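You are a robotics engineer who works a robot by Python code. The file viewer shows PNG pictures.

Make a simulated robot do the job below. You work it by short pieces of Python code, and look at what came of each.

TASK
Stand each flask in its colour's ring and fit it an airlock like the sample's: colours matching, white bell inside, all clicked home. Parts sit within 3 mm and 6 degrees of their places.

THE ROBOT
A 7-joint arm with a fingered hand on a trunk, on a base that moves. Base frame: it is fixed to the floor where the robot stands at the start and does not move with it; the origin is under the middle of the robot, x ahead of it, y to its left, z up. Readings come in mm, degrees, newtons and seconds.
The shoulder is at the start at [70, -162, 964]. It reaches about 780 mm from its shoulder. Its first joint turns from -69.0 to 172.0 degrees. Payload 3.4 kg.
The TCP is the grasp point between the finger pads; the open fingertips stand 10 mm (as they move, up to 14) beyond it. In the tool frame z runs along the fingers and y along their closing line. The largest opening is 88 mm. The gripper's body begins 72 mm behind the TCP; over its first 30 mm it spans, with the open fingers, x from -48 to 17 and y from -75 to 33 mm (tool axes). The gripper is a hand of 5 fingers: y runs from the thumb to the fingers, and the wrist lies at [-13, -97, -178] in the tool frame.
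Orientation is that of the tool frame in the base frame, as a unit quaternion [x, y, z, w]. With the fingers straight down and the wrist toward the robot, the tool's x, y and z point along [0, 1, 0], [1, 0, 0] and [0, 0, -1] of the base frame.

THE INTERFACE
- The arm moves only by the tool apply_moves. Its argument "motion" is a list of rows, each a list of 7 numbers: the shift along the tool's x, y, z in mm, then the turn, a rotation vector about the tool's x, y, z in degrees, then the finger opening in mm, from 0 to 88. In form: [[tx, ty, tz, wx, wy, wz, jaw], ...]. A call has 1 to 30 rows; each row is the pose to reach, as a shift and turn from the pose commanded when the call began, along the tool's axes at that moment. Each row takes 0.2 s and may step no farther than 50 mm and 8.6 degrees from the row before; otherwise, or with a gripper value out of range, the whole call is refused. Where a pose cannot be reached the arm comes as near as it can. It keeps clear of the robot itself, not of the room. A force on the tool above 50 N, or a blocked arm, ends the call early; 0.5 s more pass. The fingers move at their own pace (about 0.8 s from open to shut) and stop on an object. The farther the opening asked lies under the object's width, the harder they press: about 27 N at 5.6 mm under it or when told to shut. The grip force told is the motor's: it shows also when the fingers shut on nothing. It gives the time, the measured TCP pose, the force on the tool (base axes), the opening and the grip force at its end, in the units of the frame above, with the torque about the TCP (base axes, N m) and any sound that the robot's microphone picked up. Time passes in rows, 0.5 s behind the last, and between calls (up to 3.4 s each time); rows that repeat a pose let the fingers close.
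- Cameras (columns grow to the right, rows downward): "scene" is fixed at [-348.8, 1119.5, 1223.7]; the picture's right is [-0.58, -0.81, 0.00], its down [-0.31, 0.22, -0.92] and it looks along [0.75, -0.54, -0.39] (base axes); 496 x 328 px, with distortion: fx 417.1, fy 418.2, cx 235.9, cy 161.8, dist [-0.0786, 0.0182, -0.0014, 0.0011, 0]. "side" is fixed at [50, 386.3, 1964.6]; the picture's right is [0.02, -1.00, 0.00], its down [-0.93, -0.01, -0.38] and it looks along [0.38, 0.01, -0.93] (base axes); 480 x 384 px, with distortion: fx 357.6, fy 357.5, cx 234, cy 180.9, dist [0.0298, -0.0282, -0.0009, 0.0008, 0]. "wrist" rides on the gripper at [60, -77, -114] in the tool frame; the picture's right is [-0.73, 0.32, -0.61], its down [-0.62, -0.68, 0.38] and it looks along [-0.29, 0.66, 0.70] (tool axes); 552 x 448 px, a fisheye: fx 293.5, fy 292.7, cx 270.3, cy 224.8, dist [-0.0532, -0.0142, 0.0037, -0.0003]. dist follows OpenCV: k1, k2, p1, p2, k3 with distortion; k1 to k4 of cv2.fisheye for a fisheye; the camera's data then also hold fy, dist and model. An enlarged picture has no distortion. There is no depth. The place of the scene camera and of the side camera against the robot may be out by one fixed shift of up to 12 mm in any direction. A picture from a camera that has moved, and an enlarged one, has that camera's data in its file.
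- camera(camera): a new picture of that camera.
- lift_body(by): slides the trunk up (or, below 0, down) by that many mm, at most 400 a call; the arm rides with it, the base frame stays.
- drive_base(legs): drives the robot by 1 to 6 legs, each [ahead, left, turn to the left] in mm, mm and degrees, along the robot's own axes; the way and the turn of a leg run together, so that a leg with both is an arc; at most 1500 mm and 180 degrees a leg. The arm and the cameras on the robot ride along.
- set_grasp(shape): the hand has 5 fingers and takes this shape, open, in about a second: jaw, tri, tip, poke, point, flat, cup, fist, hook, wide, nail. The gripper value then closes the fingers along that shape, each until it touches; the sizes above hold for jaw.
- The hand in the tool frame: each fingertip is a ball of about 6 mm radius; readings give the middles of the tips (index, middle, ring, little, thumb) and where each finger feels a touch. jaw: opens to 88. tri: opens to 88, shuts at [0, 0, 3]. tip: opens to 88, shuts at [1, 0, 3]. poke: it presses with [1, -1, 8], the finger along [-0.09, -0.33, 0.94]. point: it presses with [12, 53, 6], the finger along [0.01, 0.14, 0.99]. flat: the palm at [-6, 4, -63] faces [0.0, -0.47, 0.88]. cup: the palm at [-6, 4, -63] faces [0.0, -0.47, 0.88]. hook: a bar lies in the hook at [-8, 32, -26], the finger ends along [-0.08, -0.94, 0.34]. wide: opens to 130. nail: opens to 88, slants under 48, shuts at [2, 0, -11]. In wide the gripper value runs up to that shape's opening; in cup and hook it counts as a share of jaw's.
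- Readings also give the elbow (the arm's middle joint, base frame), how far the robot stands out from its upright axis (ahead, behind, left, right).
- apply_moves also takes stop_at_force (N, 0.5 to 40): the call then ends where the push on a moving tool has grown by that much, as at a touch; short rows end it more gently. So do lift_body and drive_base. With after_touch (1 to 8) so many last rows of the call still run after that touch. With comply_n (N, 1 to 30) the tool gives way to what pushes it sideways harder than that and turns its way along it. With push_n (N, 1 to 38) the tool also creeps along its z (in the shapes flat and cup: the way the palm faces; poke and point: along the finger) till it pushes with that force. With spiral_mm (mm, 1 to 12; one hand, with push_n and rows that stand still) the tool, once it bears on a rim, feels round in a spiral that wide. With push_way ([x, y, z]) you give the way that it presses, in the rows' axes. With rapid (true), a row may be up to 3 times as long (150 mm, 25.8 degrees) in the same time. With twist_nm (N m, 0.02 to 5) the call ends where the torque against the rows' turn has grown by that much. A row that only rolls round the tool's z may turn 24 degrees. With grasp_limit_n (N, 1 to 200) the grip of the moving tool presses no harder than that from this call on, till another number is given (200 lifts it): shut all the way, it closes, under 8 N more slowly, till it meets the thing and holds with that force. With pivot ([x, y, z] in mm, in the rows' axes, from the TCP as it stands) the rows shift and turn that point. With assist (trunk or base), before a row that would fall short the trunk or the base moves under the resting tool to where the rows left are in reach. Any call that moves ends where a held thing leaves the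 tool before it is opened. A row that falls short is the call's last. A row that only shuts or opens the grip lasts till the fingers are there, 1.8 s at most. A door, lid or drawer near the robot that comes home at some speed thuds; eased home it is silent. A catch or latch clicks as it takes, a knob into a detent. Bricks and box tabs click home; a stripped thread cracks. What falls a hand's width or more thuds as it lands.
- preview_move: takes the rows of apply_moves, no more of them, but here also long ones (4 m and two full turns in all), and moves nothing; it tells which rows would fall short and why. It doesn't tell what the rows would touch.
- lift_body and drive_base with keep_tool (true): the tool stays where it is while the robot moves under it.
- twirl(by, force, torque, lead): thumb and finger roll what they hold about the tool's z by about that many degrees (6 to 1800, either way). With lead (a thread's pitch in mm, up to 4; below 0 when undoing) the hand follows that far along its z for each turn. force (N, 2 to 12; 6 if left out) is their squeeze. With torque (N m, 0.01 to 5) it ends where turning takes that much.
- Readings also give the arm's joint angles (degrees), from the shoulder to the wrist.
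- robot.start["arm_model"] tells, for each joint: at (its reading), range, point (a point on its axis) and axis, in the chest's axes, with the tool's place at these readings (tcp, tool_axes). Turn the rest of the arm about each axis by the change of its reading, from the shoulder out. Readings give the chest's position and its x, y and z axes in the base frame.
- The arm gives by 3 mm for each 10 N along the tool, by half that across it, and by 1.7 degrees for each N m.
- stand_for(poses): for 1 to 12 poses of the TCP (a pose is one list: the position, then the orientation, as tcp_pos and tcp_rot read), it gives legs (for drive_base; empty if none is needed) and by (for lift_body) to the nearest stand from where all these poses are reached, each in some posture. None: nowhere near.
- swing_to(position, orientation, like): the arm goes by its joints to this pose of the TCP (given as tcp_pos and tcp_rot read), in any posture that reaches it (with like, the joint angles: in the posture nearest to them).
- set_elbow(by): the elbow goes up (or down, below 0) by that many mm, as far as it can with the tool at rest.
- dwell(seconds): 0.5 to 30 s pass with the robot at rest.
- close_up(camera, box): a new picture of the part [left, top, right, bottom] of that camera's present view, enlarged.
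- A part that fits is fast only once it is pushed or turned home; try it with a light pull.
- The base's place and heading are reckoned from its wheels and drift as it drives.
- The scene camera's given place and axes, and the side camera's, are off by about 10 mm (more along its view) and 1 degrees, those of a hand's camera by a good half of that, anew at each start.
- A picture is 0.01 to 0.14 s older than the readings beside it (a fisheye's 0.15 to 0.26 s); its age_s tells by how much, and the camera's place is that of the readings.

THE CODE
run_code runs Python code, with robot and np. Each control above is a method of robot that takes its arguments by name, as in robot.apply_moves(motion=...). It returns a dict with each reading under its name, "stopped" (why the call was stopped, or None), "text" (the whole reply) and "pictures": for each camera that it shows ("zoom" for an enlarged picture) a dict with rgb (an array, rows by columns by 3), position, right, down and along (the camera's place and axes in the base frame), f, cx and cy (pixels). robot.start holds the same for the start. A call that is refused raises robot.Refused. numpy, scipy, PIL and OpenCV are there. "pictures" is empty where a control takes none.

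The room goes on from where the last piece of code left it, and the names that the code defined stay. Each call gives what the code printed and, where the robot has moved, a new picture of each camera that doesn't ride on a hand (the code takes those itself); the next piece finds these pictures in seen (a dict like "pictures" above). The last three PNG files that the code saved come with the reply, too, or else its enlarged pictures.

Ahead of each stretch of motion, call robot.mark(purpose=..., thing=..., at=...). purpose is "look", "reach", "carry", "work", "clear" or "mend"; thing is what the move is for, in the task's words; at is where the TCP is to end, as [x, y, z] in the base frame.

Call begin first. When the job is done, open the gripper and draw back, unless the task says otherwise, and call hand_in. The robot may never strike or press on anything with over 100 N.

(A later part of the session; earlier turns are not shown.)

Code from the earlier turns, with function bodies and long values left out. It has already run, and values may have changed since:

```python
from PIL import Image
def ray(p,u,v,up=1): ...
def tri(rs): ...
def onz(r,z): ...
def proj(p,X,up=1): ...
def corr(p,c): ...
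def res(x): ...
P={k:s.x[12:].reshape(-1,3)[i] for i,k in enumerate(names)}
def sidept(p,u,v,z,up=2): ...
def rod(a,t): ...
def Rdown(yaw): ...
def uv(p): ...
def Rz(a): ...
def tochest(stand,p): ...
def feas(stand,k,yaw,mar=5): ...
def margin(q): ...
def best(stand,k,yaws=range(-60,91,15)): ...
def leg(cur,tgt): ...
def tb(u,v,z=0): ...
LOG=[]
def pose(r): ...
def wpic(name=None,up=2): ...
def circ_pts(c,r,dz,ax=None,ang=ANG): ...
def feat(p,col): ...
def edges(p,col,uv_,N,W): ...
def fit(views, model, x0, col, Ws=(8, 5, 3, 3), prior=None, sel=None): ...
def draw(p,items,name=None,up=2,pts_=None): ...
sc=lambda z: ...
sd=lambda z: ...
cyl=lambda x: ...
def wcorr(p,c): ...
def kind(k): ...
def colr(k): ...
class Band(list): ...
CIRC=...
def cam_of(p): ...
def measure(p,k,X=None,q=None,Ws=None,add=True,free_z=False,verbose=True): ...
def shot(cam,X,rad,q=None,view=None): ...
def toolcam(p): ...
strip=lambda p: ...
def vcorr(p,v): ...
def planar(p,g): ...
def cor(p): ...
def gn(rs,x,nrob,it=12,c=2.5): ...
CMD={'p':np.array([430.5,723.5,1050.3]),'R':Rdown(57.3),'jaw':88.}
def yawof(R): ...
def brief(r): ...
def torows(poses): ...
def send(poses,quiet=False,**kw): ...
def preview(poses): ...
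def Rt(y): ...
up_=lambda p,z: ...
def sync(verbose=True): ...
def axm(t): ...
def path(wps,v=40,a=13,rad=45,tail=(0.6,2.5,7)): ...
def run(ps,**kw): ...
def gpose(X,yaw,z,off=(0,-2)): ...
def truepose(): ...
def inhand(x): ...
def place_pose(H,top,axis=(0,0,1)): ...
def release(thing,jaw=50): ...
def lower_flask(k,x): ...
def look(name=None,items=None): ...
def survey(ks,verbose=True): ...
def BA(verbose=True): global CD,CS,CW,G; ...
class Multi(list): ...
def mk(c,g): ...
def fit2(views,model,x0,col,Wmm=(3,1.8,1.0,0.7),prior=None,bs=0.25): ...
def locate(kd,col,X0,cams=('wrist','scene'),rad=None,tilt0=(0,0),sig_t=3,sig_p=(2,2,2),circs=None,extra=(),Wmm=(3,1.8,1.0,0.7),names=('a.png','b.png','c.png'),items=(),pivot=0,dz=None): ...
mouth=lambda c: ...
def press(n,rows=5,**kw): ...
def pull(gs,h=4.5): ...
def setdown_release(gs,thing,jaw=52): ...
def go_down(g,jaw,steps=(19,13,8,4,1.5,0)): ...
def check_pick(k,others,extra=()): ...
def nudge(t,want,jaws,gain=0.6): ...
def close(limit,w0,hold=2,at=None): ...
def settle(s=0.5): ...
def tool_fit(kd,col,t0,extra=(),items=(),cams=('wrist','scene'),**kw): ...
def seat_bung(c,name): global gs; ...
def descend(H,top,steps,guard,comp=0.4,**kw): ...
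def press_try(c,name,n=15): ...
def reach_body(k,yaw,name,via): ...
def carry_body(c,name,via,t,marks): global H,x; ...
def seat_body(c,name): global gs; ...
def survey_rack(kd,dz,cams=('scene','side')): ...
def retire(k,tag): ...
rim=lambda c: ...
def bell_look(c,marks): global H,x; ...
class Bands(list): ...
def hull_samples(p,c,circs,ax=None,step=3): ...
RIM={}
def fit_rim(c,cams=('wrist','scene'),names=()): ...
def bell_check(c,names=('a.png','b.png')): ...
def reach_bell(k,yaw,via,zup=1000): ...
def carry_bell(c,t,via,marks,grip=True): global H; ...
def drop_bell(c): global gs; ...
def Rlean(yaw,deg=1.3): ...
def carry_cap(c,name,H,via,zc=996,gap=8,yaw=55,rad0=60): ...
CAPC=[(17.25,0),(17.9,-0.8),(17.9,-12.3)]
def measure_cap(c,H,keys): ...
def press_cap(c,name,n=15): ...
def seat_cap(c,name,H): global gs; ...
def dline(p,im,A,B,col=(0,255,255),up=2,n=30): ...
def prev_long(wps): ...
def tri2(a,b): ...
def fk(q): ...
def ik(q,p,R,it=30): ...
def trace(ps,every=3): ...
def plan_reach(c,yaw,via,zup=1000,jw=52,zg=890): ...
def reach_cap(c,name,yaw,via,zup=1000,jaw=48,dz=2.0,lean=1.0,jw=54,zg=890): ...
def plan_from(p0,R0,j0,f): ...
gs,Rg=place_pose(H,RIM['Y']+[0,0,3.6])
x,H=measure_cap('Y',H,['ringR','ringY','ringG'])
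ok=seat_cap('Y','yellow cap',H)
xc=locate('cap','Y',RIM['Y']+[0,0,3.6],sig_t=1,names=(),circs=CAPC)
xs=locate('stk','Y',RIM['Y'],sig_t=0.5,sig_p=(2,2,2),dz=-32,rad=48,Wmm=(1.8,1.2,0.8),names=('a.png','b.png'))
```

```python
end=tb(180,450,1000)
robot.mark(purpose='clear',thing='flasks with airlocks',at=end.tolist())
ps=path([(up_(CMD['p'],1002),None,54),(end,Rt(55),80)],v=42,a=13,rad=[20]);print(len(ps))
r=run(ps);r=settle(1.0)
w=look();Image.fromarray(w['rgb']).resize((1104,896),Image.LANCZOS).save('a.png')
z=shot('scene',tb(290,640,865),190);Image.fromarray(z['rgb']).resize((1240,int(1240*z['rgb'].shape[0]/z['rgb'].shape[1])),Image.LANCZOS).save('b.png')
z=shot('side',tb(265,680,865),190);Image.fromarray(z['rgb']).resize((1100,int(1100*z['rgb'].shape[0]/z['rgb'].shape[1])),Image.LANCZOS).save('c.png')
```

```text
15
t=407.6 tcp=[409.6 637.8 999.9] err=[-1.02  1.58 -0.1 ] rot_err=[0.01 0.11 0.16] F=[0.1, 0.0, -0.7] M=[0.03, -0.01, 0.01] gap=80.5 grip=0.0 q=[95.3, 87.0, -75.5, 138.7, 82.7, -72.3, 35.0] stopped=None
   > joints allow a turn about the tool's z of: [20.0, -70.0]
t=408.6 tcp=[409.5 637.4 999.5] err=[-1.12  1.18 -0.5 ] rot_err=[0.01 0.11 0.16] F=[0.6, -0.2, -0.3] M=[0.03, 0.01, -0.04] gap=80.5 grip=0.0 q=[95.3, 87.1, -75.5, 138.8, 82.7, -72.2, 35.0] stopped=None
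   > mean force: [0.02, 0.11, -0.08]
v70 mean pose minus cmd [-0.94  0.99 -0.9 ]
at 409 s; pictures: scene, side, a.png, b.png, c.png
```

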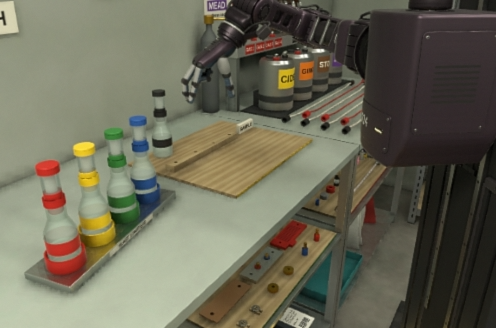

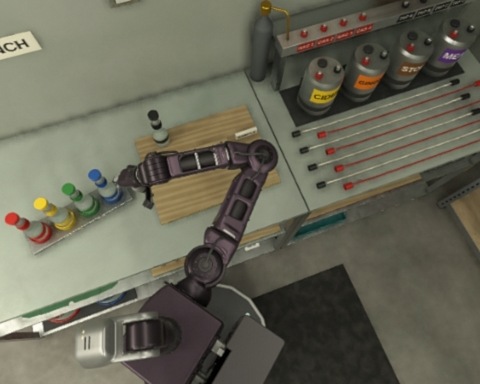

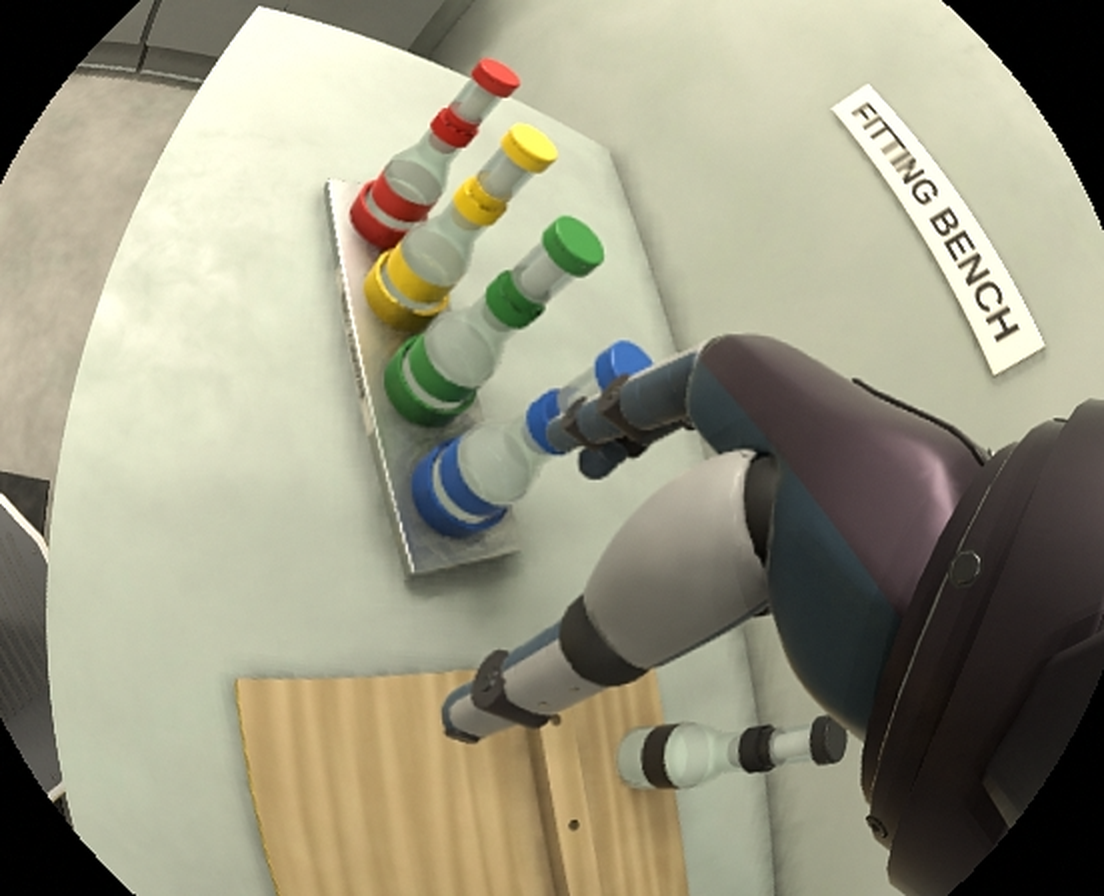

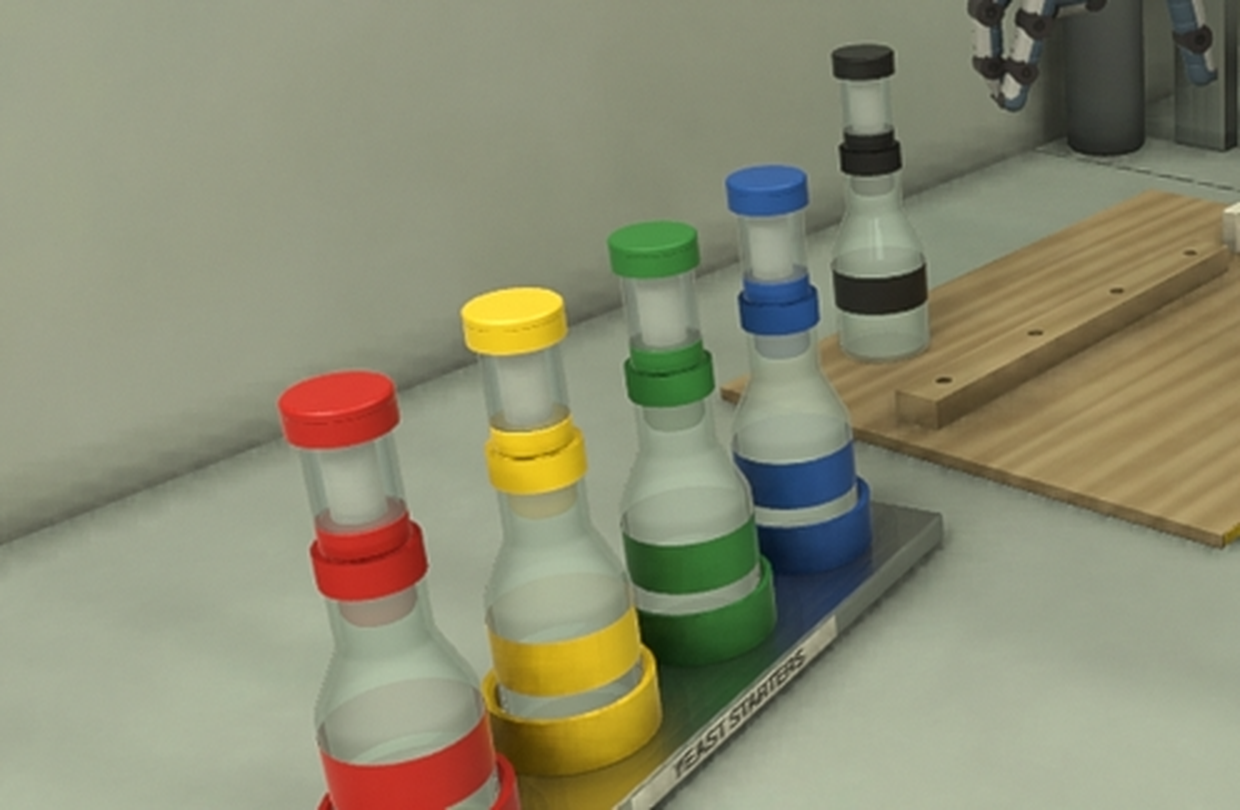

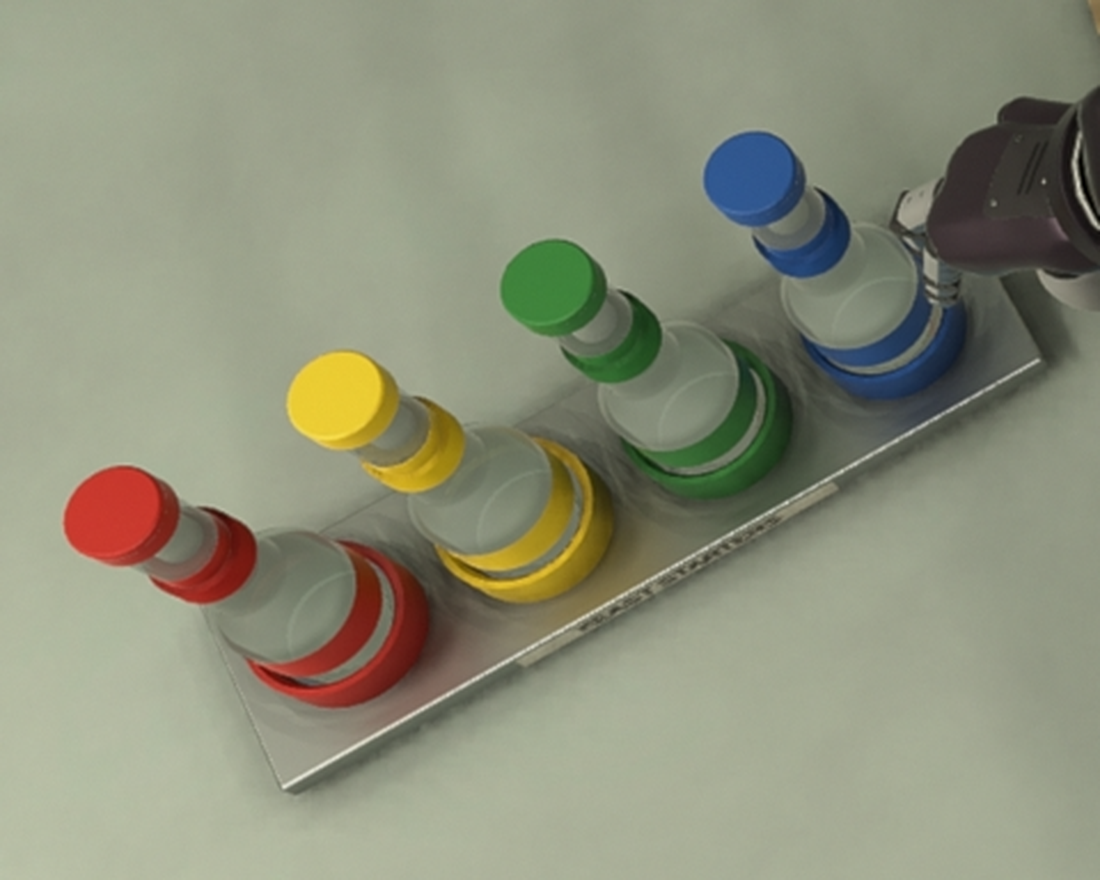

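```python
survey(['ringR','ringY','ringG','ringB'],False);BA(False)
for c in 'RYGB':
    cams=('wrist','scene','side') if c!='B' else ('scene','side')
    xc=locate('cap',c,RIM[c]+[0,0,3.6],cams=cams,sig_t=2,names=(),circs=CAPC)
    xs=locate('stk',c,RIM[c],cams=cams,sig_t=0.5,sig_p=(2,2,2),dz=-32,rad=48,Wmm=(1.8,1.2,0.8),names=())
    print('==',c,'cap-ring',np.round(xc[:3]-P['ring'+c],1),'body-ring',np.round(xs[:3]-P['ring'+c],1),'cap-body',np.round(xc[:3]-xs[:3],1),'tilt',np.round(xc[3:5],1))
ims=[]
for X in [RIM[c]+[0,0,3.6] for c in 'RYGB']+[P['samp']]:
    z=cor(shot('scene',X+[0,0,-38],52));im=draw(z,[(X,CAPC,None),(X-[0,0,3.6],CIRC['stk'],None,(0,255,255))])
    u=proj(z,X+[0,0,-38],2)[0];im=im.crop((int(u[0]-190),0,int(u[0]+190),im.size[1])).resize((380,650));ims.append(np.array(im))
Image.fromarray(np.hstack(ims)).save('a.png')
z=cor(shot('side',tb(300,180,785),260));im=draw(z,[(P['samp'],CAPC,None)])
dline(z,im,tb(349,72,798.4),tb(349,-12.5,798.4));im.save('b.png')
z=cor(shot('scene',tb(345,80,785),115));im=draw(z,[]);dline(z,im,tb(349,72,798.4),tb(349,-12.5,798.4));im.save('c.png')
print([l for t in LOG for l in t.split('\n') if 'heard' in l])
```

```text
capR top=[338.57 992.38 962.32] tilt=[ 0.35 -0.68] [wrist 92/121 bias 0.07] [scene 118/118 bias -0.02] [side 93/104 bias -0.10]
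stkR top=[338.99 992.79 958.68] tilt=[-0.53  0.44] [wrist 95/129 bias 0.26] [scene 100/128 bias 0.18] [side 86/106 bias -0.08]
== R cap-ring [  0.7  -0.4 160.5] body-ring [  1.1   0.  156.9] cap-body [-0.4 -0.4  3.6] tilt [ 0.4 -0.7]
capY top=[384.47 919.04 962.34] tilt=[ 0.27 -1.21] [wrist 106/119 bias 0.08] [scene 113/118 bias 0.05] [side 97/102 bias 0.01]
stkY top=[384.68 919.38 958.49] tilt=[-0.26  0.27] [wrist 81/125 bias 0.17] [scene 122/130 bias 0.12] [side 90/103 bias -0.04]
== Y cap-ring [ -0.   -1.5 160.5] body-ring [  0.2  -1.2 156.7] cap-body [-0.2 -0.3  3.8] tilt [ 0.3 -1.2]
capG top=[430.37 847.19 962.2 ] tilt=[-0.07 -0.99] [wrist 103/117 bias 0.04] [scene 118/118 bias -0.07] [side 95/102 bias -0.13]
stkG top=[430.88 847.46 958.53] tilt=[-0.39  0.46] [wrist 87/121 bias 0.15] [scene 86/131 bias 0.14] [side 88/101 bias -0.11]
== G cap-ring [ -0.5  -0.9 160.4] body-ring [ -0.   -0.6 156.7] cap-body [-0.5 -0.3  3.7] tilt [-0.1 -1. ]
capB top=[476.38 776.37 962.16] tilt=[-0.45 -1.02] [scene 118/118 bias -0.07] [side 95/100 bias -0.13]
stkB top=[476.98 776.31 958.49] tilt=[-0.06  0.71] [scene 86/131 bias 0.18] [side 89/101 bias -0.10]
== B cap-ring [ -1.1   0.5 160.4] body-ring [ -0.5   0.5 156.7] cap-body [-0.6  0.1  3.7] tilt [-0.4 -1. ]
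['heard: snap', 'heard: snap', 'heard: snap', 'heard: snap', 'heard: snap', 'heard: snap', 'heard: snap', 'heard: snap', 'heard: snap', 'heard: snap', 'heard: snap', 'heard: snap']
at 409 s; pictures: a.png, b.png, c.png
```

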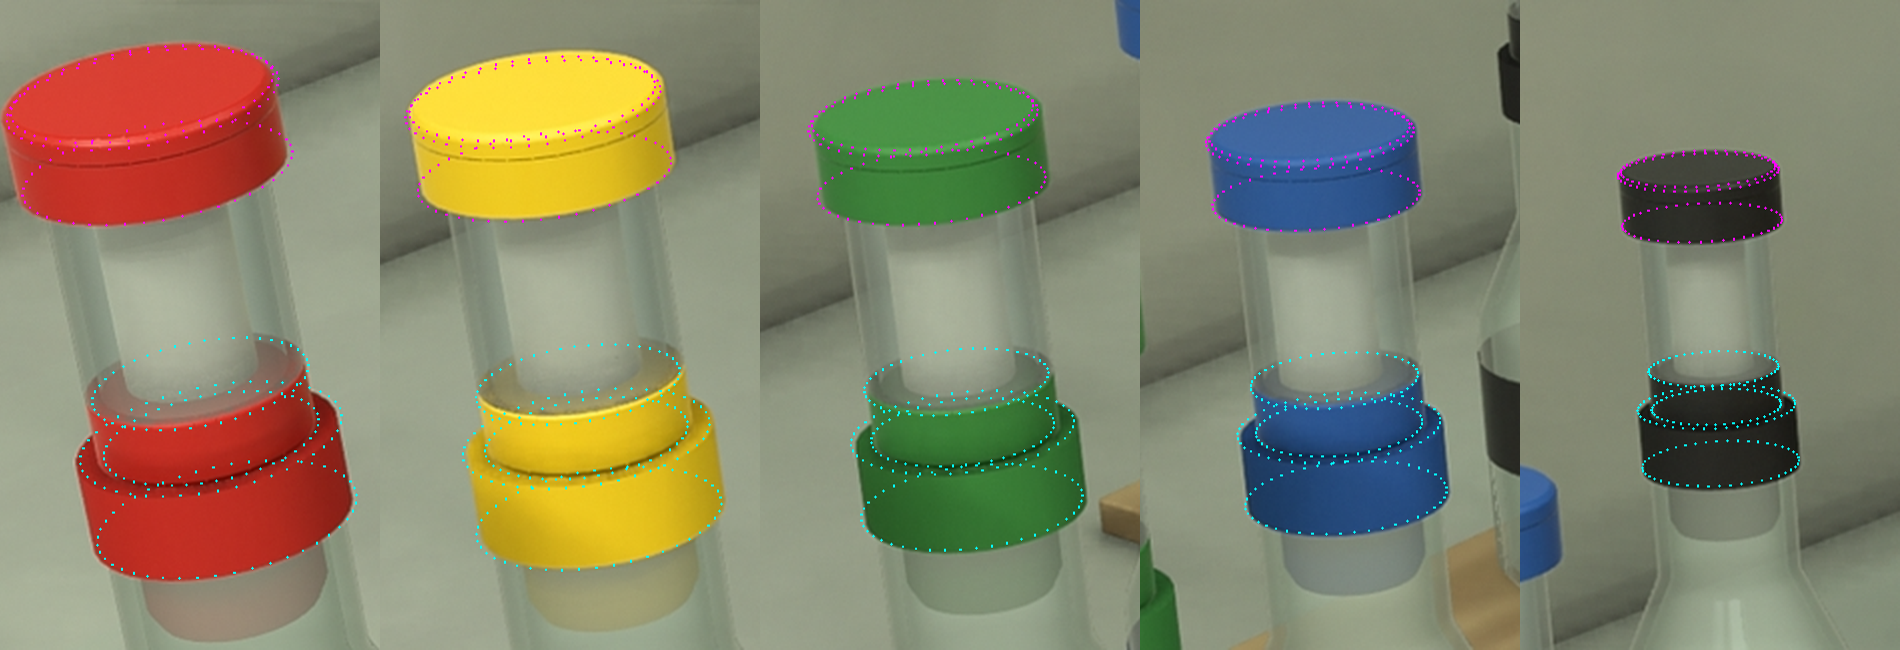

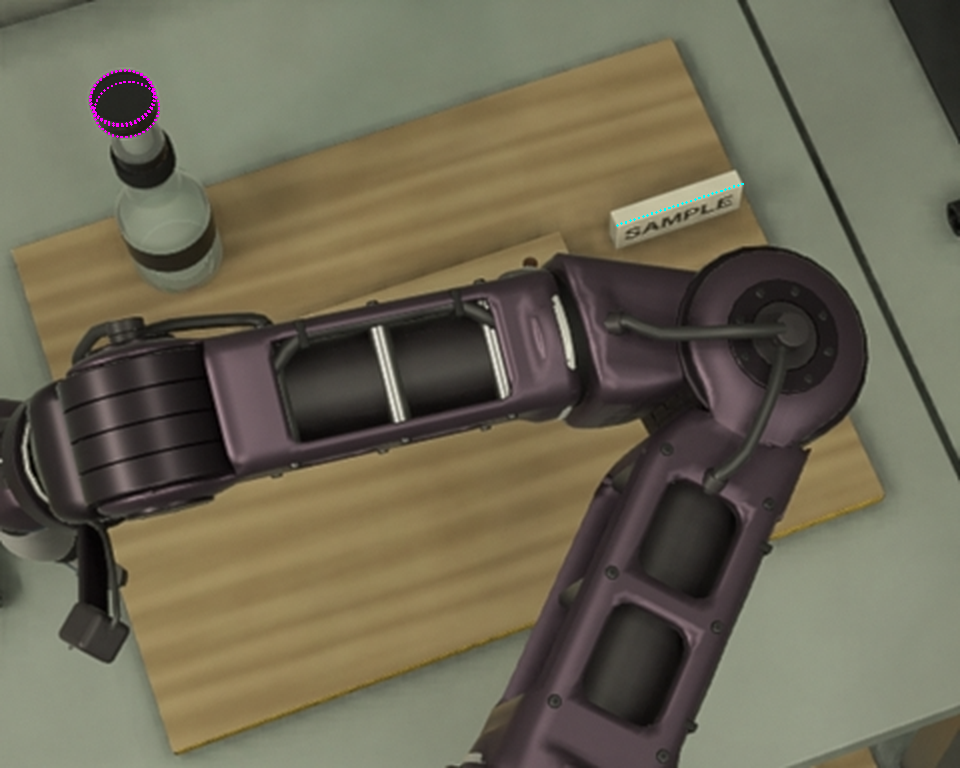

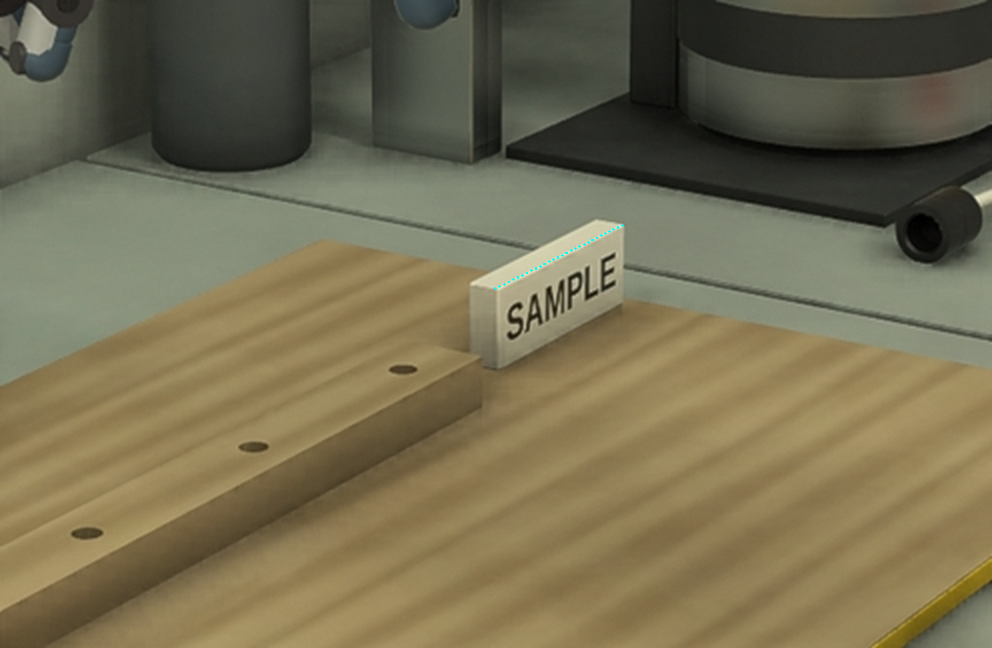

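Request:
hand_in()

```text
Handed in.
```

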